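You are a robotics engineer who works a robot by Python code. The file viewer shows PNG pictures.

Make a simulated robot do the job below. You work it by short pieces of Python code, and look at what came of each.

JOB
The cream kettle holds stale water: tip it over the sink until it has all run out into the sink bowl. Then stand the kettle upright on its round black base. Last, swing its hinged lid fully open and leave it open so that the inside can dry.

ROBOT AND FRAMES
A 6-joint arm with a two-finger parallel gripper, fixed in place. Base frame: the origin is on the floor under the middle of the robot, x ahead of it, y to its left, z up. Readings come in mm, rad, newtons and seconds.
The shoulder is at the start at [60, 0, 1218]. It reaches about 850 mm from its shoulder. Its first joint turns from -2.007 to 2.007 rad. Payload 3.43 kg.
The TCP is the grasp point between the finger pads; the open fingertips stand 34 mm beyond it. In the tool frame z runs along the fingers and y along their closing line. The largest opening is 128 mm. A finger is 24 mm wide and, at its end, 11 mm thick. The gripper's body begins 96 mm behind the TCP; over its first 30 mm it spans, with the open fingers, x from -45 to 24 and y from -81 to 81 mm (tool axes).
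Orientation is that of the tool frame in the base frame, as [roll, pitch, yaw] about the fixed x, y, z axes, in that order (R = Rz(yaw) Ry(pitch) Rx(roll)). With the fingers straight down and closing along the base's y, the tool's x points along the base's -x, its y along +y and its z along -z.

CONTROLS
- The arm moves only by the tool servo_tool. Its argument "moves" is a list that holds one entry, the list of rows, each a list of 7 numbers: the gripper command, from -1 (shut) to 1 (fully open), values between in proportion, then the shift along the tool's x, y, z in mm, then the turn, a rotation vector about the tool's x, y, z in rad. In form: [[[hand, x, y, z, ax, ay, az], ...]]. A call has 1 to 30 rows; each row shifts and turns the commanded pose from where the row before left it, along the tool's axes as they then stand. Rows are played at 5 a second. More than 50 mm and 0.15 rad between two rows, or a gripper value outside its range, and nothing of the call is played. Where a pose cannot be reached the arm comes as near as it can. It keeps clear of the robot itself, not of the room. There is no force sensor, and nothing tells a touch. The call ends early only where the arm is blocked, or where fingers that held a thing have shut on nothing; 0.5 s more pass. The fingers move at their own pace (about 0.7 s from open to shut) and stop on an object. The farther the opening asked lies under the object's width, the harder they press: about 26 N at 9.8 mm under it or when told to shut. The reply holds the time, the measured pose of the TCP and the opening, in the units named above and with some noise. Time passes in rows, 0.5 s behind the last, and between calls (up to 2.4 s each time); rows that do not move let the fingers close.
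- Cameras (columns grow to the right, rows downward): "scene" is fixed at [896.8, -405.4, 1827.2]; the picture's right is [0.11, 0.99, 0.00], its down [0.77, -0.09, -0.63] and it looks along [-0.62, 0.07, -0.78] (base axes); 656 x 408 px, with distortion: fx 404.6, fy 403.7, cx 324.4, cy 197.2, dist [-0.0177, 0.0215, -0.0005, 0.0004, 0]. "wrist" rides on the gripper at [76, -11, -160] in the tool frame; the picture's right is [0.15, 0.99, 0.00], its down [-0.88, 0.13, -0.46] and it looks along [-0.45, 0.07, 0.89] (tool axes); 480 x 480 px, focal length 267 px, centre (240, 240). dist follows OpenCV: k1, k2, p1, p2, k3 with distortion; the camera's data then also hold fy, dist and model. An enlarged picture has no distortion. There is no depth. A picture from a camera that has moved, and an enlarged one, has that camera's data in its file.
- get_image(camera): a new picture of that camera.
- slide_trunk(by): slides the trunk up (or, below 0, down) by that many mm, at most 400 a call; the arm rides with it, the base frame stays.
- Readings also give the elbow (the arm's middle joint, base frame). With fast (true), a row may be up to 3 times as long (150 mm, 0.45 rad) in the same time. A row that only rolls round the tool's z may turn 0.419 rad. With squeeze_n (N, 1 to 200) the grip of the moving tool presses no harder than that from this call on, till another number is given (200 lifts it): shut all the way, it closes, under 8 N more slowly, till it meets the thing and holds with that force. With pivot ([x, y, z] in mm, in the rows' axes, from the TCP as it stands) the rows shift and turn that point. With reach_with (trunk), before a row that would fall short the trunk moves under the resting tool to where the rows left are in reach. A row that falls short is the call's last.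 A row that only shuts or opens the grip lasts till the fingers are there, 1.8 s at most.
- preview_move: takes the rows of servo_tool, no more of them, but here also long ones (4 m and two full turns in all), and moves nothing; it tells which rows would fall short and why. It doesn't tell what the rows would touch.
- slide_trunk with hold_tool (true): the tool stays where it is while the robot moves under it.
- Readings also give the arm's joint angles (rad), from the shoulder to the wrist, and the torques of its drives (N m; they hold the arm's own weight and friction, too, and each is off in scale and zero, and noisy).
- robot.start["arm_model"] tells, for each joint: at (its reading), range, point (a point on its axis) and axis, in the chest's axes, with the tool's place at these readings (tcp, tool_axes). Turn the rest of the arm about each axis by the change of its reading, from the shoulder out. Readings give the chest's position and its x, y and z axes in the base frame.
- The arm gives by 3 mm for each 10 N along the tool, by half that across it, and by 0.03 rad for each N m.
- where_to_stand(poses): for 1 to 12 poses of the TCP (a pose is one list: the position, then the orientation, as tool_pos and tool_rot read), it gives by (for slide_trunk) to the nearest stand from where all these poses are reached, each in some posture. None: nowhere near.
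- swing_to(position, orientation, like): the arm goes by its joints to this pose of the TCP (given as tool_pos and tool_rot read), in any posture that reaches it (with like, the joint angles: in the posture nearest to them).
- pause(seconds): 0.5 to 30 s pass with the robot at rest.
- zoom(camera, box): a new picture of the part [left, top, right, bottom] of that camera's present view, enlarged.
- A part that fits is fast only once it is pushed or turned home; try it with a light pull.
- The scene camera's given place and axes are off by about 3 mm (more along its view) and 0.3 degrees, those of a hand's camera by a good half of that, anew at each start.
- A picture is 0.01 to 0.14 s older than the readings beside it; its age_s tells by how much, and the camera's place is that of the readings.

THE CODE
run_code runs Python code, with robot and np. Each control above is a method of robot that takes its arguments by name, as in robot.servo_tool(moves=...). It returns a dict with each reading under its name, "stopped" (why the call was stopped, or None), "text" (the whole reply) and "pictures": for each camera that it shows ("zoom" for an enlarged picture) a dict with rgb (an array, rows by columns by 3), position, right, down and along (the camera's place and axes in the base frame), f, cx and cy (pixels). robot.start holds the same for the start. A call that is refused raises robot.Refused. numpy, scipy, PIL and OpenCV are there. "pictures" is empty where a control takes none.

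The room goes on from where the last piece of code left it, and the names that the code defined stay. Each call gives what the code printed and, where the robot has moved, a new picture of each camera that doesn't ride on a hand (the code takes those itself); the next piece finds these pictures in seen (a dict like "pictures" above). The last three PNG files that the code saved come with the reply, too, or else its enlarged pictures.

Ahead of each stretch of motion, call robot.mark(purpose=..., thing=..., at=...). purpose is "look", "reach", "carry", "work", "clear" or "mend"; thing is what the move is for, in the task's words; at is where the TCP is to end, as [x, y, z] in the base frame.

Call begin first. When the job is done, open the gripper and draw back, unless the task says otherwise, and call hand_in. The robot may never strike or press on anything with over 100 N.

Request:
begin()

```text
The code runs in /workdir/runs/start0.
time: 0.0
tool_pos: [89.3, -363.2, 1362.7]
tool_rot: [-3.141, 0.001, -3.142]
gripper_width: 128.0
joint angles: [1.492, 0.154, 0.0, 1.171, 0.0, 1.819, -1.492]
joint torques: [-0.69, -8.13, -0.54, -5.47, -0.13, -0.12, 0.05]
elbow: [67.5, -80.4, 1504.9]
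trunk travel left (down, up): [-898.0, 92.0]
chest position: [-0.3, 0.7, 1217.0]
chest axes: [[1.0, 0.0002, 0.0], [-0.0002, 1.0, 0.0], [0.0, 0.0, 1.0]]
at 0 s; pictures: scene
```

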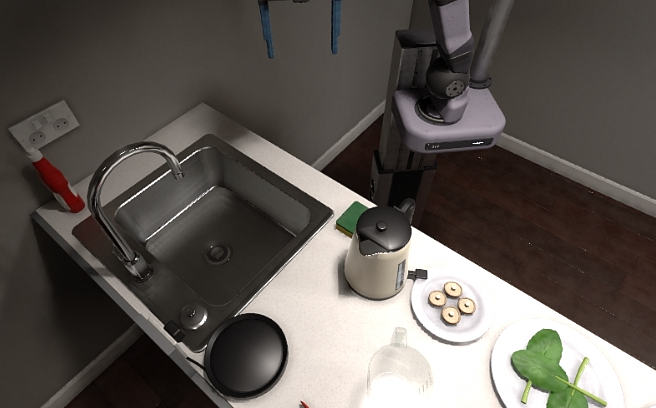

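```python
print(robot.start.keys())
print(robot.start['arm_model'])
for k,v in robot.start['pictures'].items():
    print(k,{a:b for a,b in v.items() if a!='rgb'})
z=robot.zoom(camera='scene',box=[320,180,450,310])
print(z['text'])
z2=robot.zoom(camera='scene',box=[150,280,330,408])
w=robot.get_image(camera='wrist')
print(w['text'])
from PIL import Image
Image.fromarray(z['pictures']['zoom']['rgb']).save('z1.png')
Image.fromarray(z2['pictures']['zoom']['rgb']).save('z2.png')
Image.fromarray(w['pictures']['wrist']['rgb']).save('w.png')
print({a:b for a,b in z['pictures']['zoom'].items() if a!='rgb'})
print({a:b for a,b in w['pictures']['wrist'].items() if a!='rgb'})
```

```text
dict_keys(['stopped', 'text', 'time', 'tool_pos', 'tool_rot', 'gripper_width', 'joint angles', 'joint torques', 'elbow', 'trunk travel left (down, up)', 'chest position', 'chest axes', 'pictures', 'arm_model'])
{'at': [1.49156, 0.15307, 0.0, 1.17042, 0.0, 1.81793, -1.49156], 'range': [[-1.95477, 1.95477], [-0.31416, 2.70526], [0.0, 0.0], [0.03491, 2.56563], [-2.86234, 2.86234], [-2.00713, 2.00713], [-3.00197, 3.00197]], 'point': [[60.0, 0.0, -100.0], [60.0, 0.0, 0.0], [61.1, -13.5, 88.1], [66.3, -79.6, 288.2], [73.1, -164.8, 345.8], [88.9, -363.9, 396.3], [88.9, -363.9, 326.3]], 'axis': [[0.0, 0.0, -1.0], [0.9969, 0.0792, 0.0], [0.0, 0.0, 0.0], [0.9969, 0.0792, 0.0], [0.0768, -0.9665, 0.2447], [0.9969, 0.0792, 0.0], [0.0, 0.0, -1.0]], 'slides': [False, False, False, False, False, False, False], 'tcp': [88.9, -364.0, 145.3], 'tool_axes': [[-1.0, -0.0001, 0.0], [-0.0001, 1.0, 0.0], [0.0, 0.0, -1.0]]}
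scene {'position': array([ 896.8, -405.4, 1827.2]), 'right': array([0.1115, 0.9938, 0.    ]), 'down': array([ 0.7731, -0.0867, -0.6283]), 'along': array([-0.6244,  0.07  , -0.778 ]), 'f': 404.6, 'cx': 324.4, 'cy': 197.2, 'fy': 403.7, 'dist': array([-0.0177,  0.0215, -0.0005,  0.0004,  0.    ]), 'model': 'radial', 'age_s': 0.117}
wrist {'position': array([  12.6, -375.7, 1522.2]), 'right': array([-1.471e-01,  9.891e-01,  1.000e-04]), 'down': array([0.8802, 0.131 , 0.4562]), 'along': array([ 0.4512,  0.0672, -0.8898]), 'f': 267.4, 'cx': 240.0, 'cy': 240.0, 'age_s': 0.018}
3.15 times; it has an f, cx and cy of its own
taken
{'position': array([ 896.8, -405.4, 1827.2]), 'right': array([0.1115, 0.9938, 0.    ]), 'down': array([ 0.7731, -0.0867, -0.6283]), 'along': array([-0.6244,  0.07  , -0.778 ]), 'f': 1275.0, 'cx': 136.6, 'cy': 54.3, 'age_s': 0.117}
{'position': array([  12.6, -375.7, 1522.2]), 'right': array([-1.471e-01,  9.891e-01,  1.000e-04]), 'down': array([0.8802, 0.131 , 0.4562]), 'along': array([ 0.4512,  0.0672, -0.8898]), 'f': 267.4, 'cx': 240.0, 'cy': 240.0, 'age_s': 0.018}
at 0 s; pictures: z1.png, z2.png, w.png
```

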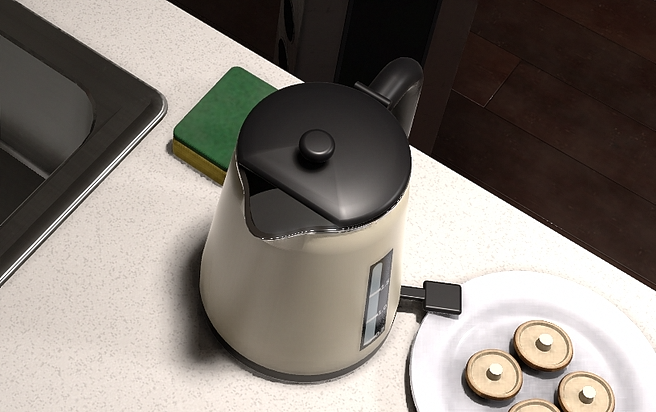

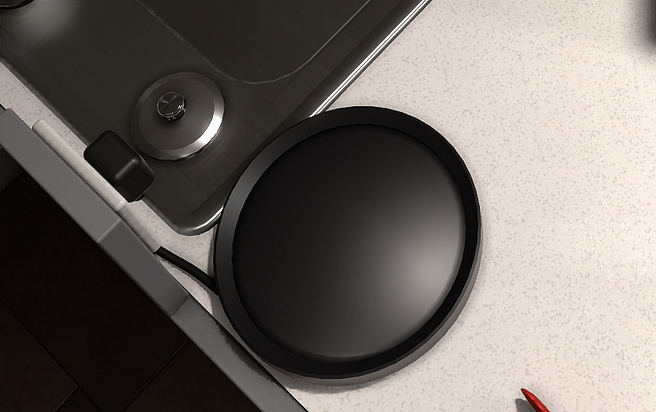

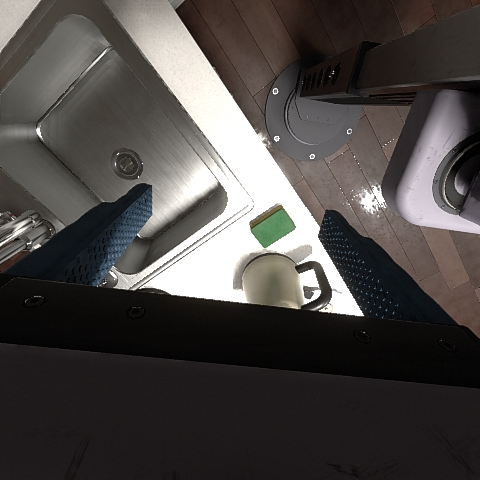

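```python
def sv(p,name,scale=1):
    im=Image.fromarray(p['rgb'])
    if scale!=1: im=im.resize((int(im.width*scale),int(im.height*scale)),Image.LANCZOS)
    im.save(name)
def zoom(cam,box,name=None,scale=1):
    r=robot.zoom(camera=cam,box=box); p=r['pictures']['zoom']
    if name: sv(p,name,scale)
    print(name,r['text'],p['rgb'].shape,p['f'],p['cx'],p['cy'])
    return p
W0=w['pictures']['wrist']; S0=robot.start['pictures']['scene']; ZK=z['pictures']['zoom']; ZB=z2['pictures']['zoom']
WK=zoom('wrist',[225,200,345,320],'wk.png',2)
SK=zoom('scene',[340,192,435,252],'sk.png',1.5)
sv(S0,'s0.png',2)
```

```text
wk.png 4.00 times; it has an f, cx and cy of its own (480, 480, 3) 1069.4 60.0 160.0
sk.png 6.83 times; it has an f, cx and cy of its own (412, 656, 3) 2764.6 -103.7 35.4
at 0 s; pictures: wk.png, sk.png, s0.png
```

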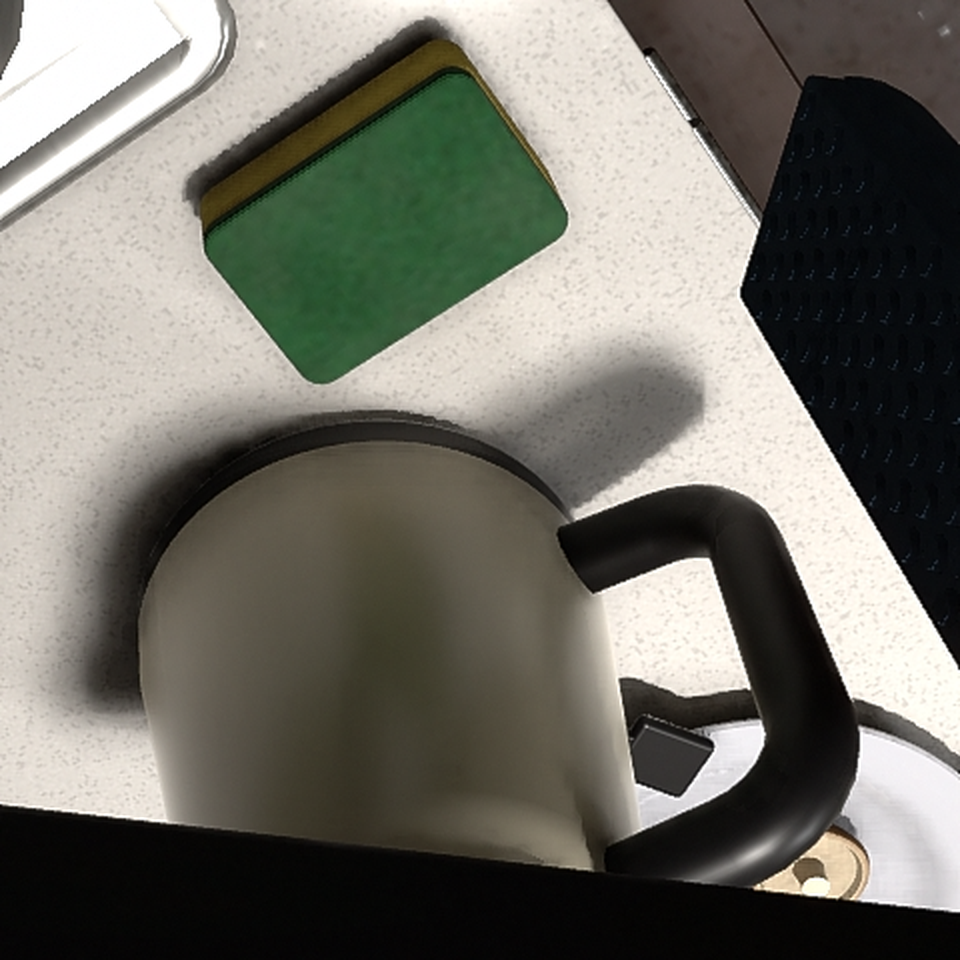

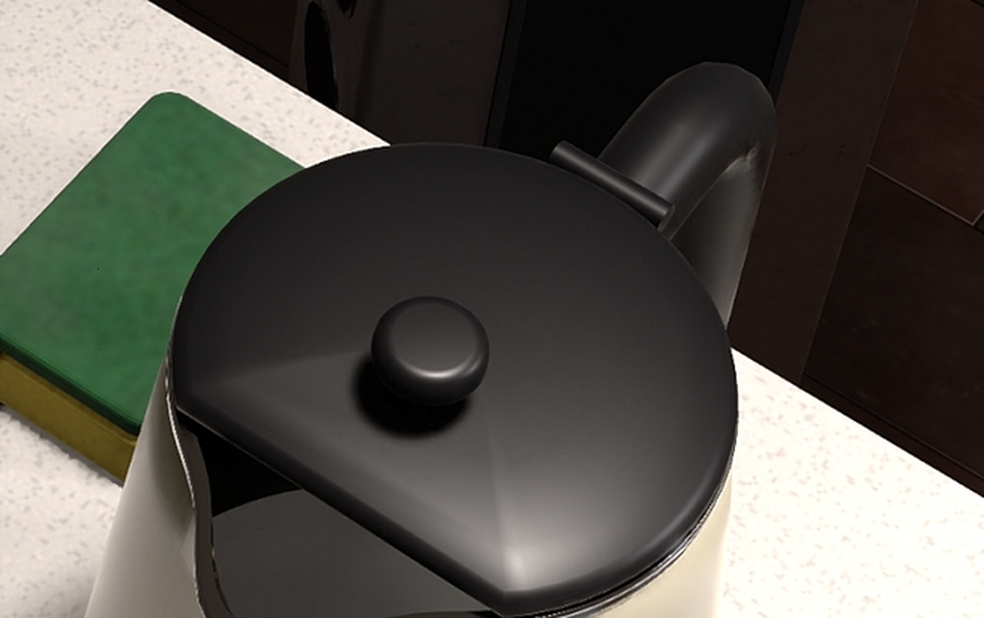

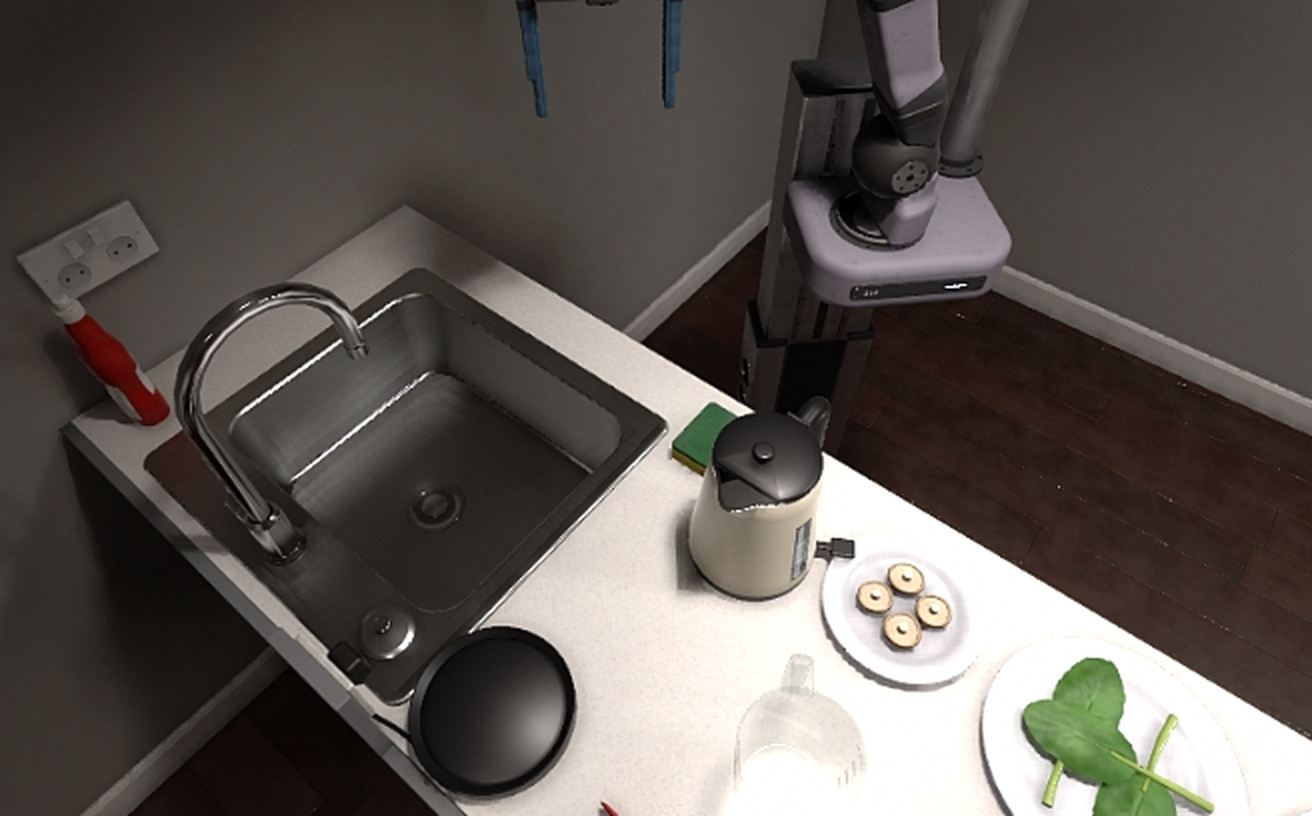

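```python
import cv2
from scipy.spatial.transform import Rotation as Ro
np.set_printoptions(precision=3,suppress=True,linewidth=150)
def ray(p,u,v):
    if 'dist' in p:
        K=np.array([[p['f'],0,p['cx']],[0,p['fy'],p['cy']],[0,0,1]])
        x,y=cv2.undistortPoints(np.array([[[u,v]]],float),K,np.array(p['dist']))[0,0]
    else: x,y=(u-p['cx'])/p['f'],(v-p['cy'])/p['f']
    d=np.array(p['along'])+x*np.array(p['right'])+y*np.array(p['down'])
    return np.array(p['position'],float),d/np.linalg.norm(d)
def tri(*obs):
    A=np.zeros((3,3));b=np.zeros(3);rs=[ray(*o) for o in obs]
    for o,d in rs:
        M=np.eye(3)-np.outer(d,d);A+=M;b+=M@o
    x=np.linalg.solve(A,b)
    return x,[round(float(np.linalg.norm(np.cross(x-o,d))),1) for o,d in rs]
def onz(p,u,v,z):
    o,d=ray(p,u,v);return o+d*(z-o[2])/d[2]
def proj(p,X):
    X=np.atleast_2d(X)-np.array(p['position'])
    zc=X@np.array(p['along']);x=X@np.array(p['right'])/zc;y=X@np.array(p['down'])/zc
    if 'dist' in p:
        k1,k2,p1,p2,k3=p['dist'];r2=x*x+y*y;k=1+k1*r2+k2*r2**2
        x,y=x*k+2*p1*x*y+p2*(r2+2*x*x),y*k+p1*(r2+2*y*y)+2*p2*x*y
    return np.c_[x*p['f']+p['cx'],y*p.get('fy',p['f'])+p['cy']]
print('sponge top corner',tri((WK,465/2,72/2),(ZK,235,67)))
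print('sponge top corner2',tri((WK,205/2,238/2),(ZK,174,133)))
print('switch',tri((WK,712/2,742/2),(ZK,426,283)),tri((WK,680/2,795/2),(ZK,461,285)))
print('drain',tri((W0,127,163),(S0,218,254)))
WS=zoom('wrist',[0,0,280,280],'ws.png',2)
SS=zoom('scene',[60,120,340,350],'ss.png',2)
SK2=zoom('scene',[335,240,440,306],'sk2.png',1.5)
```

```text
sponge top corner (array([ 212.332, -243.515,  943.855]), [2.3, 2.3])
sponge top corner2 (array([ 275.857, -307.31 ,  942.329]), [3.5, 3.5])
switch (array([ 436.141, -118.038,  940.663]), [8.3, 8.3]) (array([ 452.082, -112.109,  954.263]), [7.0, 7.0])
drain (array([ 211.869, -666.952,  740.857]), [5.7, 5.7])
ws.png 1.71 times; it has an f, cx and cy of its own (480, 480, 3) 458.3 411.4 411.4
ss.png 1.78 times; it has an f, cx and cy of its own (412, 656, 3) 719.7 550.3 137.9
sk2.png 6.20 times; it has an f, cx and cy of its own (412, 656, 3) 2506.6 -64.0 -265.9
at 0 s; pictures: ws.png, ss.png, sk2.png
```

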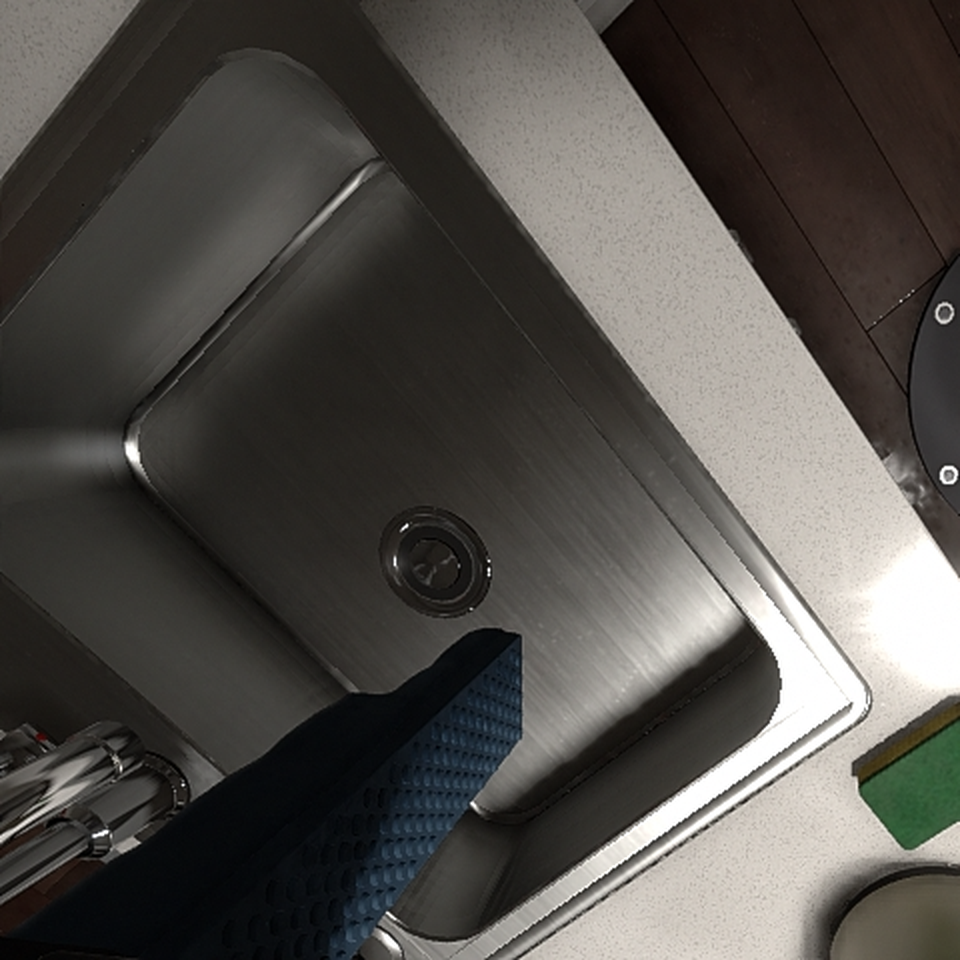

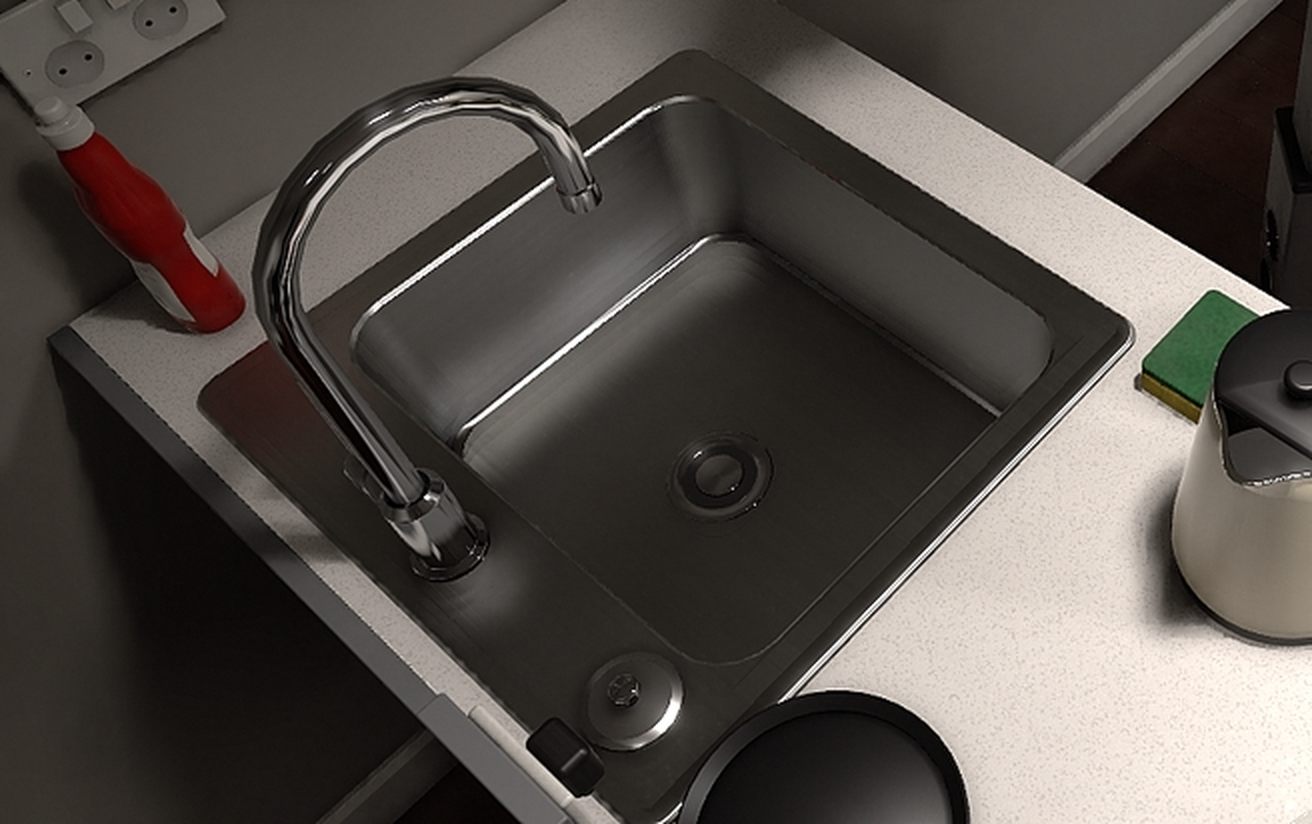

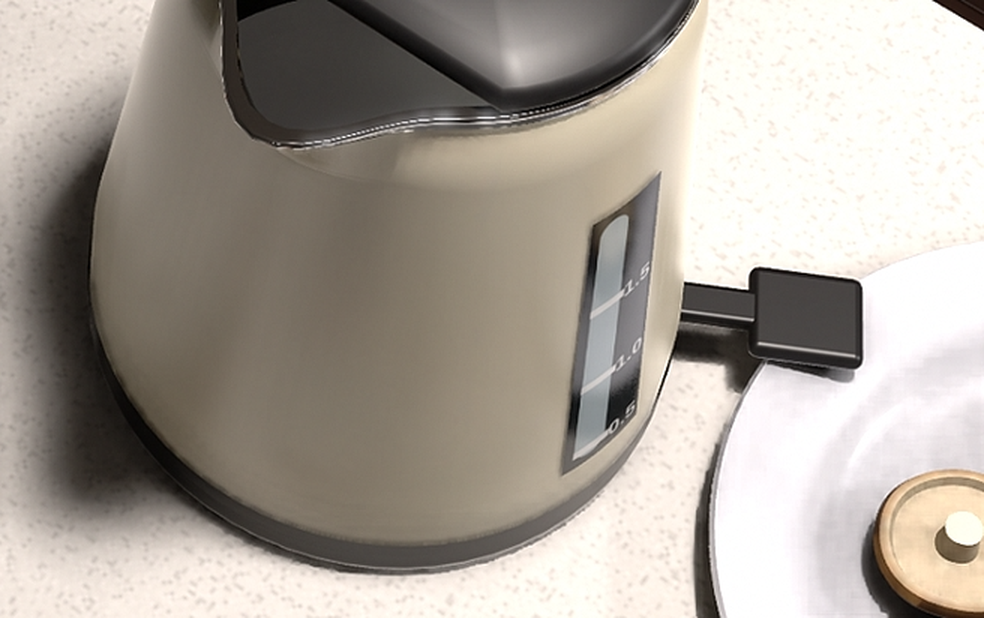

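```python
print('switch',tri((WK,712/2,740/2),(SK2,860/1.5,280/1.5)),tri((WK,682/2,795/2),(SK2,860/1.5,362/1.5)))
print('sink corner',tri((WS,870/2,705/2),(SS,1134/2,333/2)))
print('drain',tri((WS,435/2,563/2),(SS,719/2,473/2)))
print('tap nozzle',tri((WS,90/2,835/2),(SS,580/2,197/2)))
print('tap base',tri((WS,155/2,785/2),(SS,450/2,545/2)))
print('sponge',tri((WK,468/2,72/2),(SK,168/1.5,92/1.5)))
Z=915
for n,(u,v) in dict(a=(690,95),b=(1055,345),c=(730,668),d=(350,335),backedge1=(70,328),backedge2=(440,695),front1=(780,0),front2=(1280,305)).items():
    print(n,onz(SS,u/2,v/2,Z))
for u,v in [(580,0),(958,573)]: print('front edge wrist',onz(WS,u/2,v/2,Z))
print(proj(S0,[[89.3,-363.2-69,1362.7-34],[89.3,-363.2+69,1362.7-34]]))
SF=zoom('scene',[250,0,355,66],'sf.png',1.5)
print(proj(SF,[[89.3+a,-363.2+b,1362.7-34] for a in (-12,12) for b in (-75,-64,64,75)])*1.5)
```

```text
switch (array([ 441.169, -102.39 ,  935.288]), [4.0, 4.0]) (array([ 464.875, -108.019,  936.397]), [2.8, 2.8])
sink corner (array([ 224.739, -307.099,  913.871]), [3.6, 3.6])
drain (array([ 212.661, -665.344,  750.821]), [4.1, 4.1])
tap nozzle (array([ 253.268, -668.69 , 1154.725]), [5.7, 5.7])
tap base (array([ 358.322, -808.901,  920.076]), [2.8, 2.8])
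sponge (array([ 212.035, -242.653,  944.363]), [2.5, 2.5])
a [ -86.166 -669.763  915.   ]
b [ 230.02  -366.632  915.   ]
c [ 471.588 -606.73   915.   ]
d [ 158.331 -918.103  915.   ]
backedge1 [  126.523 -1139.796   915.   ]
backedge2 [ 469.244 -795.865  915.   ]
front1 [-209.257 -592.301  915.   ]
front2 [ 210.619 -183.79   915.   ]
front edge wrist [-127.575 -521.688  915.   ]
front edge wrist [ 126.136 -269.486  915.   ]
[[271.487  57.401]
 [333.613  53.509]]
sf.png 6.19 times; it has an f, cx and cy of its own (412, 656, 3) 2503.5 464.0 1225.9
[[177.136 509.978]
 [223.295 507.129]
 [754.659 474.336]
 [799.834 471.548]
 [179.713 566.382]
 [226.654 563.436]
 [766.911 529.527]
 [812.833 526.644]]
at 0 s; pictures: sf.png
```

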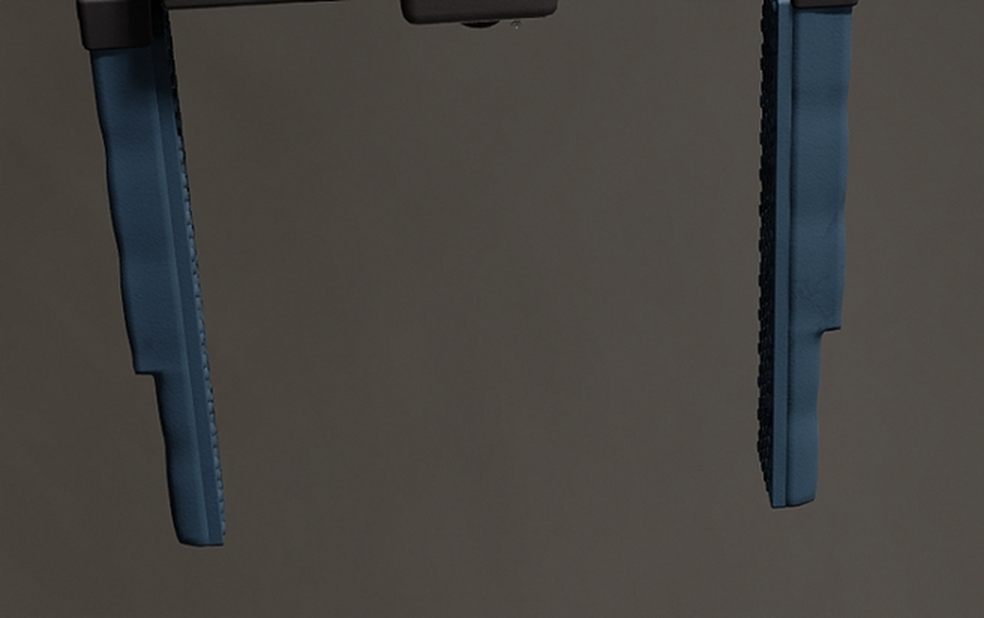

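```python
from scipy.optimize import least_squares
def fitcirc(P):
    P=np.array(P)[:,:2];A=np.c_[2*P,np.ones(len(P))];s=np.linalg.lstsq(A,(P**2).sum(1),rcond=None)[0]
    r=np.sqrt(s[2]+s[0]**2+s[1]**2);return s[:2],round(r,1),np.round(np.linalg.norm(P-s[:2],axis=1)-r,1)
bs=[(105,370),(140,425),(200,480),(270,520),(340,540),(400,545),(470,535),(540,505),(600,462),(645,400)]
bw=[(148,592),(175,540),(220,495),(290,455),(360,441),(430,447),(500,473),(550,510)]
for z in (912,917,922,927,932):
    print(z,fitcirc([onz(SK2,u/1.5,v/1.5,z) for u,v in bs])[:2],fitcirc([onz(WK,u/2,v/2,z) for u,v in bw])[:2])
lid=[(172,355),(190,280),(250,203),(330,158),(420,143),(520,157),(620,205),(700,280),(737,390),(715,490),(650,565),(570,603)]
for z in (1080,1090,1100,1110,1120,1130):
    print(z,fitcirc([onz(SK,u/1.5,v/1.5,z) for u,v in lid])[:2],'knob',onz(SK,430/1.5,335/1.5,z+25),'hinge',onz(SK,560/1.5,152/1.5,z),onz(SK,667/1.5,217/1.5,z),'spout',onz(SK2,272/1.5,145/1.5,z))
SB=zoom('scene',[180,305,320,408],'sb.png',2)
WH=zoom('wrist',[280,245,350,315],'wh.png',2)
SH=zoom('scene',[375,190,435,240],'sh.png',2)
a=SH['rgb'].astype(float);Image.fromarray((255*(a/255)**0.5).astype('uint8')).resize((1312,824)).save('sh.png')
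a=SB['rgb'].astype(float);Image.fromarray((255*(a/255)**0.5).astype('uint8')).resize((1312,824)).save('sb.png')
```

```text
912 (array([ 410.694, -222.27 ]), np.float64(79.6)) (array([ 430.92 , -226.948]), np.float64(77.7))
917 (array([ 413.35, -223.27]), np.float64(79.2)) (array([ 427.493, -228.167]), np.float64(77.1))
922 (array([ 416.005, -224.271]), np.float64(78.8)) (array([ 424.065, -229.386]), np.float64(76.5))
927 (array([ 418.661, -225.271]), np.float64(78.3)) (array([ 420.637, -230.605]), np.float64(75.8))
932 (array([ 421.317, -226.272]), np.float64(77.9)) (array([ 417.209, -231.824]), np.float64(75.2))
1080 (array([ 400.014, -215.958]), np.float64(61.7)) knob [ 407.448 -225.506 1105.   ] hinge [ 343.953 -179.81  1080.   ] [ 364.69  -159.976 1080.   ] spout [ 465.392 -272.341 1080.   ]
1090 (array([ 406.663, -218.494]), np.float64(60.9)) knob [ 414.224 -227.997 1115.   ] hinge [ 351.352 -182.829 1090.   ] [ 371.811 -163.261 1090.   ] spout [ 471.166 -274.122 1090.   ]
1100 (array([ 413.311, -221.029]), np.float64(60.0)) knob [ 420.999 -230.487 1125.   ] hinge [ 358.751 -185.848 1100.   ] [ 378.933 -166.546 1100.   ] spout [ 476.939 -275.903 1100.   ]
1110 (array([ 419.96 , -223.564]), np.float64(59.2)) knob [ 427.775 -232.978 1135.   ] hinge [ 366.149 -188.867 1110.   ] [ 386.054 -169.83  1110.   ] spout [ 482.713 -277.683 1110.   ]
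1120 (array([ 426.609, -226.1  ]), np.float64(58.4)) knob [ 434.551 -235.469 1145.   ] hinge [ 373.548 -191.886 1120.   ] [ 393.176 -173.115 1120.   ] spout [ 488.487 -279.464 1120.   ]
1130 (array([ 433.257, -228.635]), np.float64(57.6)) knob [ 441.327 -237.96  1155.   ] hinge [ 380.947 -194.906 1130.   ] [ 400.297 -176.399 1130.   ] spout [ 494.26  -281.245 1130.   ]
sb.png 3.96 times; it has an f, cx and cy of its own (412, 656, 3) 1600.4 623.7 -428.3
wh.png 6.86 times; it has an f, cx and cy of its own (480, 480, 3) 1833.3 -274.3 -34.3
sh.png 8.20 times; it has an f, cx and cy of its own (412, 656, 3) 3318.5 -333.8 59.0
at 0 s; pictures: wh.png, sh.png, sb.png
```

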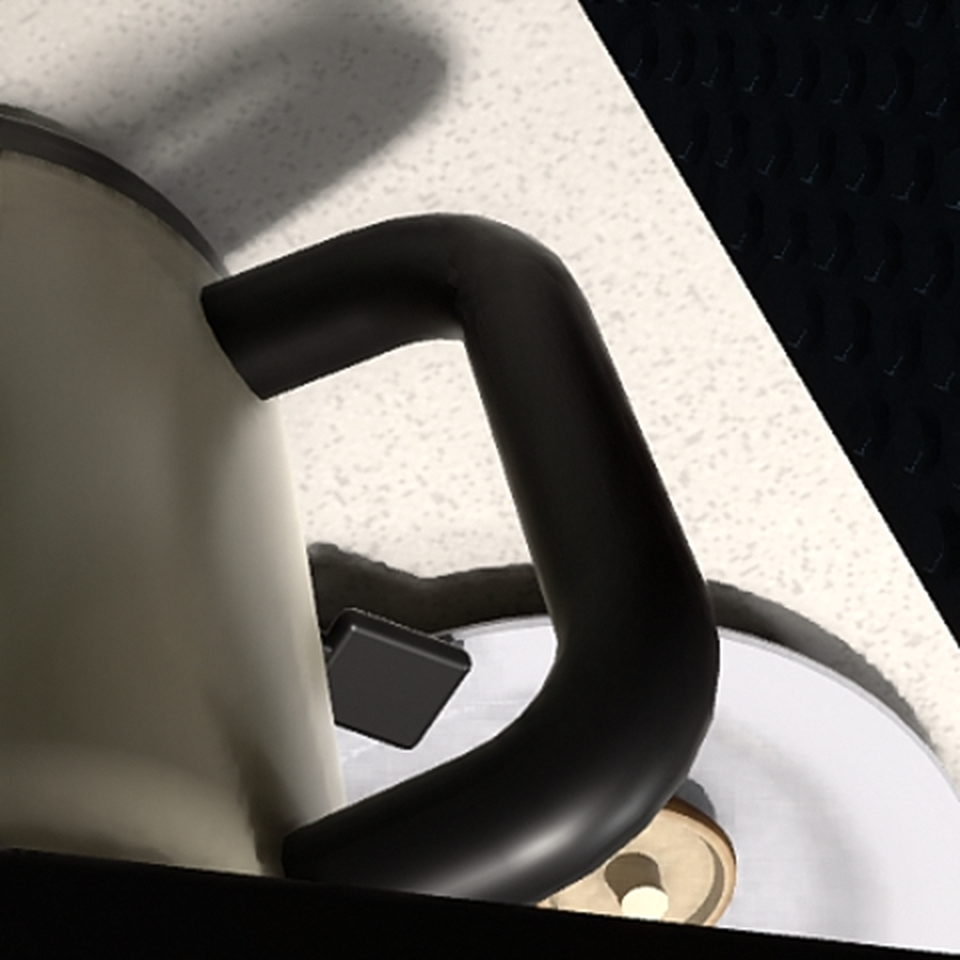

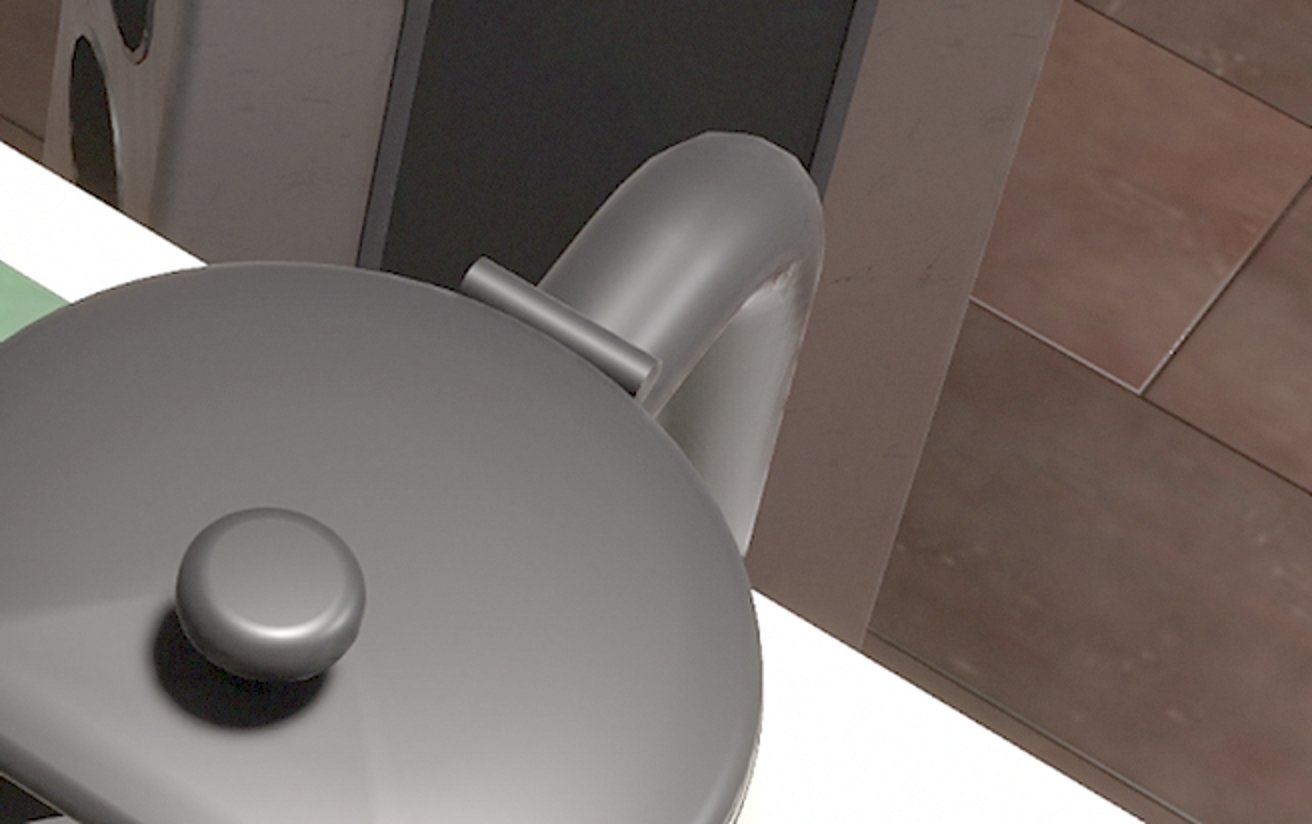

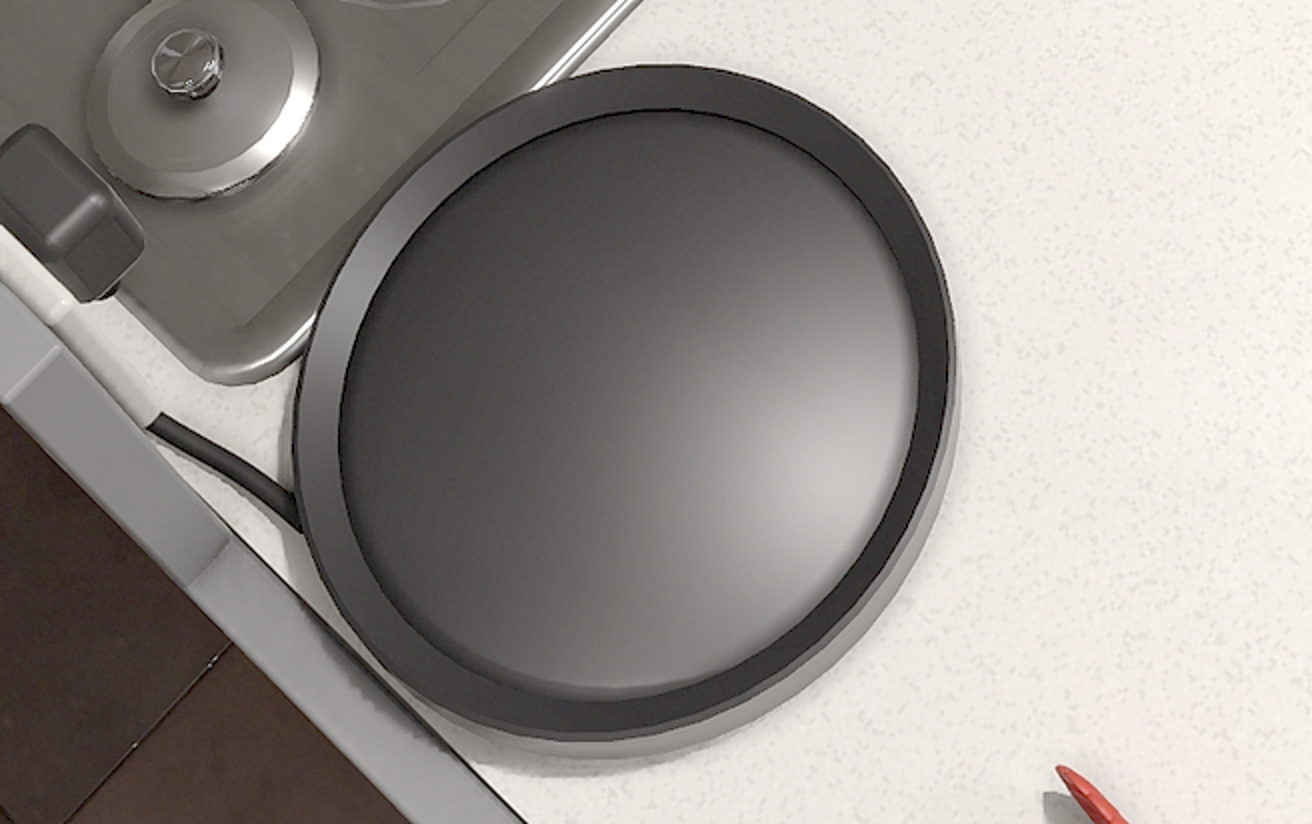

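```python
inner=[(660,109),(760,128),(850,195),(905,290),(919,390),(900,500),(840,600),(750,670),(610,702),(480,668),(390,585),(345,490),(345,370),(400,250),(480,170),(570,122)]
outer=[(680,66),(790,93),(880,175),(935,280),(949,390),(925,520),(860,625),(760,703),(600,741),(460,705),(360,620),(305,510),(305,370),(370,230),(470,130),(570,80)]
for z in (920,930,940,950):
    print(z,fitcirc([onz(SB,u/2,v/2,z) for u,v in inner])[:2],fitcirc([onz(SB,u/2,v/2,z) for u,v in outer])[:2])
print('foot',fitcirc([onz(SB,u/2,v/2,913) for u,v in [(958,420),(935,530),(870,635),(770,712),(650,754),(580,758),(500,742)]]))
KC=np.array([420,-228.]); ang=np.radians(134.0); hd=np.array([np.cos(ang),np.sin(ang),0]); nn=np.array([-hd[1],hd[0],0])
def onplane(p,u,v,P0,n):
    o,d=ray(p,u,v);return o+d*((P0-o)@n)/(d@n)
K0=np.r_[KC,0]
for u,v in [(232,342),(430,275),(520,310),(570,440),(630,600),(630,700),(540,810),(320,880)]:
    X=onplane(WH,u/2,v/2,K0,nn);print((u,v),X,'r',(X-K0)@hd)
for u,v in [(560,325),(600,340),(700,220),(760,200),(760,330),(720,480)]:
    X=onplane(SH,u/2,v/2,np.array([419.5,-224,0]),nn);print((u,v),X,'r',(X-np.array([419.5,-224,0]))@hd)
a=onz(SK,178/1.5,410/1.5,1110);b=onz(SK,500/1.5,612/1.5,1110);print(a,b,np.degrees(np.arctan2(*(b-a)[1::-1])))
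SJ=zoom('scene',[280,290,500,408],'sj.png',2)
```

```text
920 (array([ 590.975, -542.392]), np.float64(80.2)) (array([ 589.222, -543.501]), np.float64(90.6))
930 (array([ 594.346, -540.882]), np.float64(79.3)) (array([ 592.612, -541.979]), np.float64(89.6))
940 (array([ 597.717, -539.372]), np.float64(78.4)) (array([ 596.003, -540.456]), np.float64(88.6))
950 (array([ 601.088, -537.862]), np.float64(77.5)) (array([ 599.393, -538.934]), np.float64(87.6))
foot (array([ 595.377, -540.367]), np.float64(87.8), array([-0.5,  0.5,  0.5, -0.5, -0.4, -0. ,  0.4]))
(232, 342) [ 368.673 -174.849  946.186] r 73.88838024358138
(430, 275) [ 341.796 -147.017  958.239] r 112.57976530515703
(520, 310) [ 333.546 -138.475  980.449] r 124.45486272018057
(570, 440) [ 334.732 -139.702 1018.358] r 122.74801981567724
(630, 600) [ 336.183 -141.205 1059.786] r 120.65989446371854
(630, 700) [ 340.56  -145.737 1079.586] r 114.35869196791737
(540, 810) [ 353.707 -159.351 1091.734] r 95.43314151009439
(320, 880) [ 378.583 -185.112 1083.665] r 59.62139679603644
(560, 325) [ 377.384 -180.388 1112.504] r 60.62839349695963
(600, 340) [ 366.958 -169.591 1093.8  ] r 75.63680667753829
(700, 220) [ 349.559 -151.574 1096.062] r 100.68378223636184
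(760, 200) [ 335.208 -136.713 1080.366] r 121.34347813070397
(760, 330) [ 325.325 -126.479 1035.018] r 135.57073726687375
(720, 480) [ 324.856 -125.993  996.005] r 136.2459822645308
[ 423.684 -282.596 1110.   ] [ 478.974 -226.31  1110.   ] 45.51125652520561
sj.png 2.97 times; it has an f, cx and cy of its own (412, 656, 3) 1201.9 132.5 -225.6
at 0 s; pictures: sj.png
```

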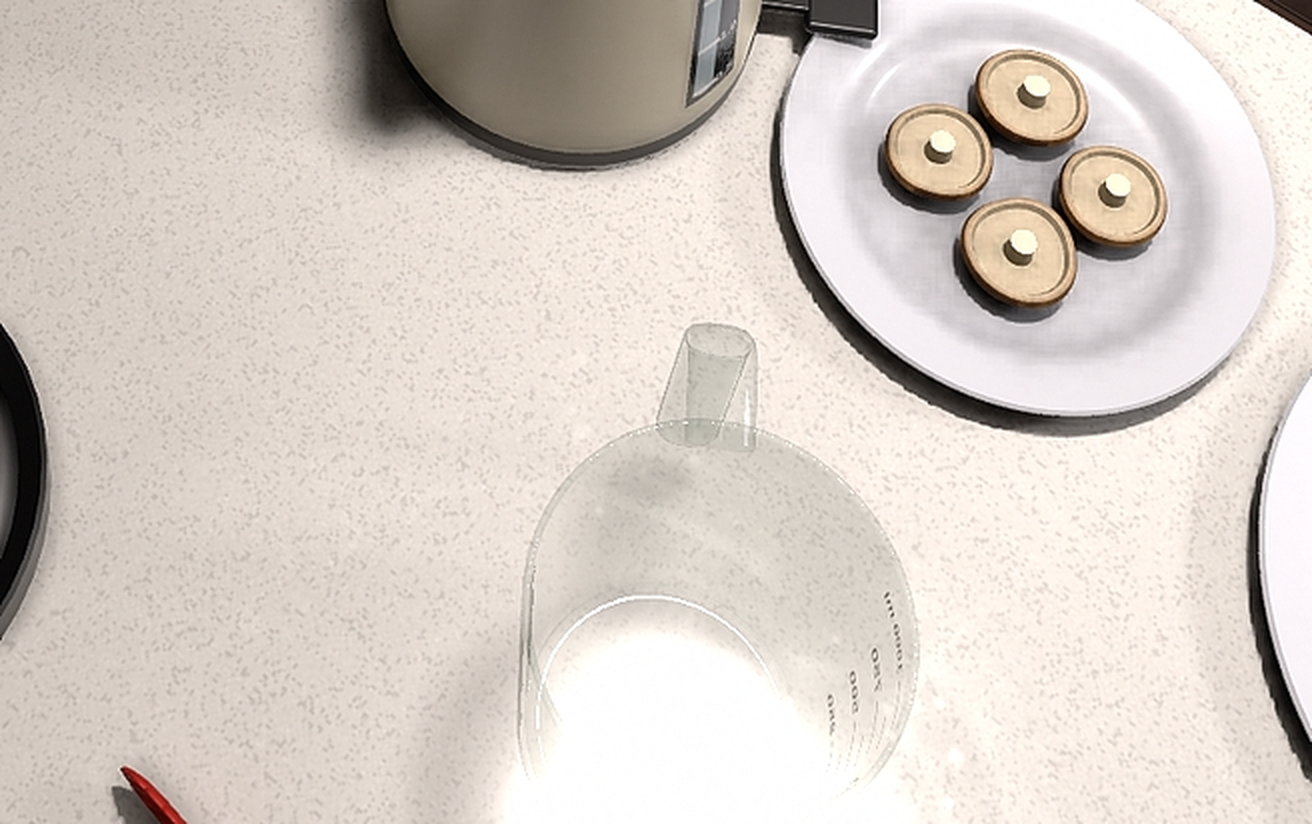

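```python
SO=zoom('scene',[352,228,396,262]);a=SO['rgb'].astype(float);Image.fromarray((255*(a/255)**0.5).astype('uint8')).resize((1312,824)).save('so.png')
for u,v in [(215,513),(255,497),(300,489)]:
    print([(z,round(float(np.linalg.norm(onz(SK,u/1.5,v/1.5,z)[:2]-[419.5,-224])),1)) for z in range(920,1020,10)])
for u,v in [(160,50),(160,372),(215,545),(785,8),(785,505)]:
    print(onplane(SF,u/1.5,(v+20)/1.5,np.array([101.3,0,0]),np.array([1,0,0])))
WF=zoom('wrist',[300,190,480,370]);a=WF['rgb'].astype(float);Image.fromarray((255*(a/255)**0.5).astype('uint8')).resize((960,960)).save('wf.png')
WF2=zoom('wrist',[0,150,180,330]);a=WF2['rgb'].astype(float);Image.fromarray((255*(a/255)**0.5).astype('uint8')).resize((960,960)).save('wf2.png')
```

```text
None 12.07 times; it has an f, cx and cy of its own (412, 656, 3) 4884.0 -270.8 -373.3
[(920, 91.2), (930, 85.6), (940, 80.1), (950, 74.9), (960, 69.8), (970, 65.0), (980, 60.5), (990, 56.3), (1000, 52.7), (1010, 49.6)]
[(920, 92.8), (930, 86.8), (940, 80.9), (950, 75.1), (960, 69.5), (970, 64.0), (980, 58.8), (990, 53.8), (1000, 49.2), (1010, 45.1)]
[(920, 93.3), (930, 87.0), (940, 80.8), (950, 74.6), (960, 68.5), (970, 62.5), (980, 56.6), (990, 50.9), (1000, 45.4), (1010, 40.3)]
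[ 101.3   -429.959 1445.437]
[ 101.3   -437.997 1372.78 ]
[ 101.3   -430.02  1328.435]
[ 101.3   -297.131 1447.253]
[ 101.3   -294.946 1329.544]
None 2.67 times; it has an f, cx and cy of its own (480, 480, 3) 712.9 -160.0 133.3
None 2.67 times; it has an f, cx and cy of its own (480, 480, 3) 712.9 640.0 240.0
at 0 s; pictures: so.png, wf.png, wf2.png
```

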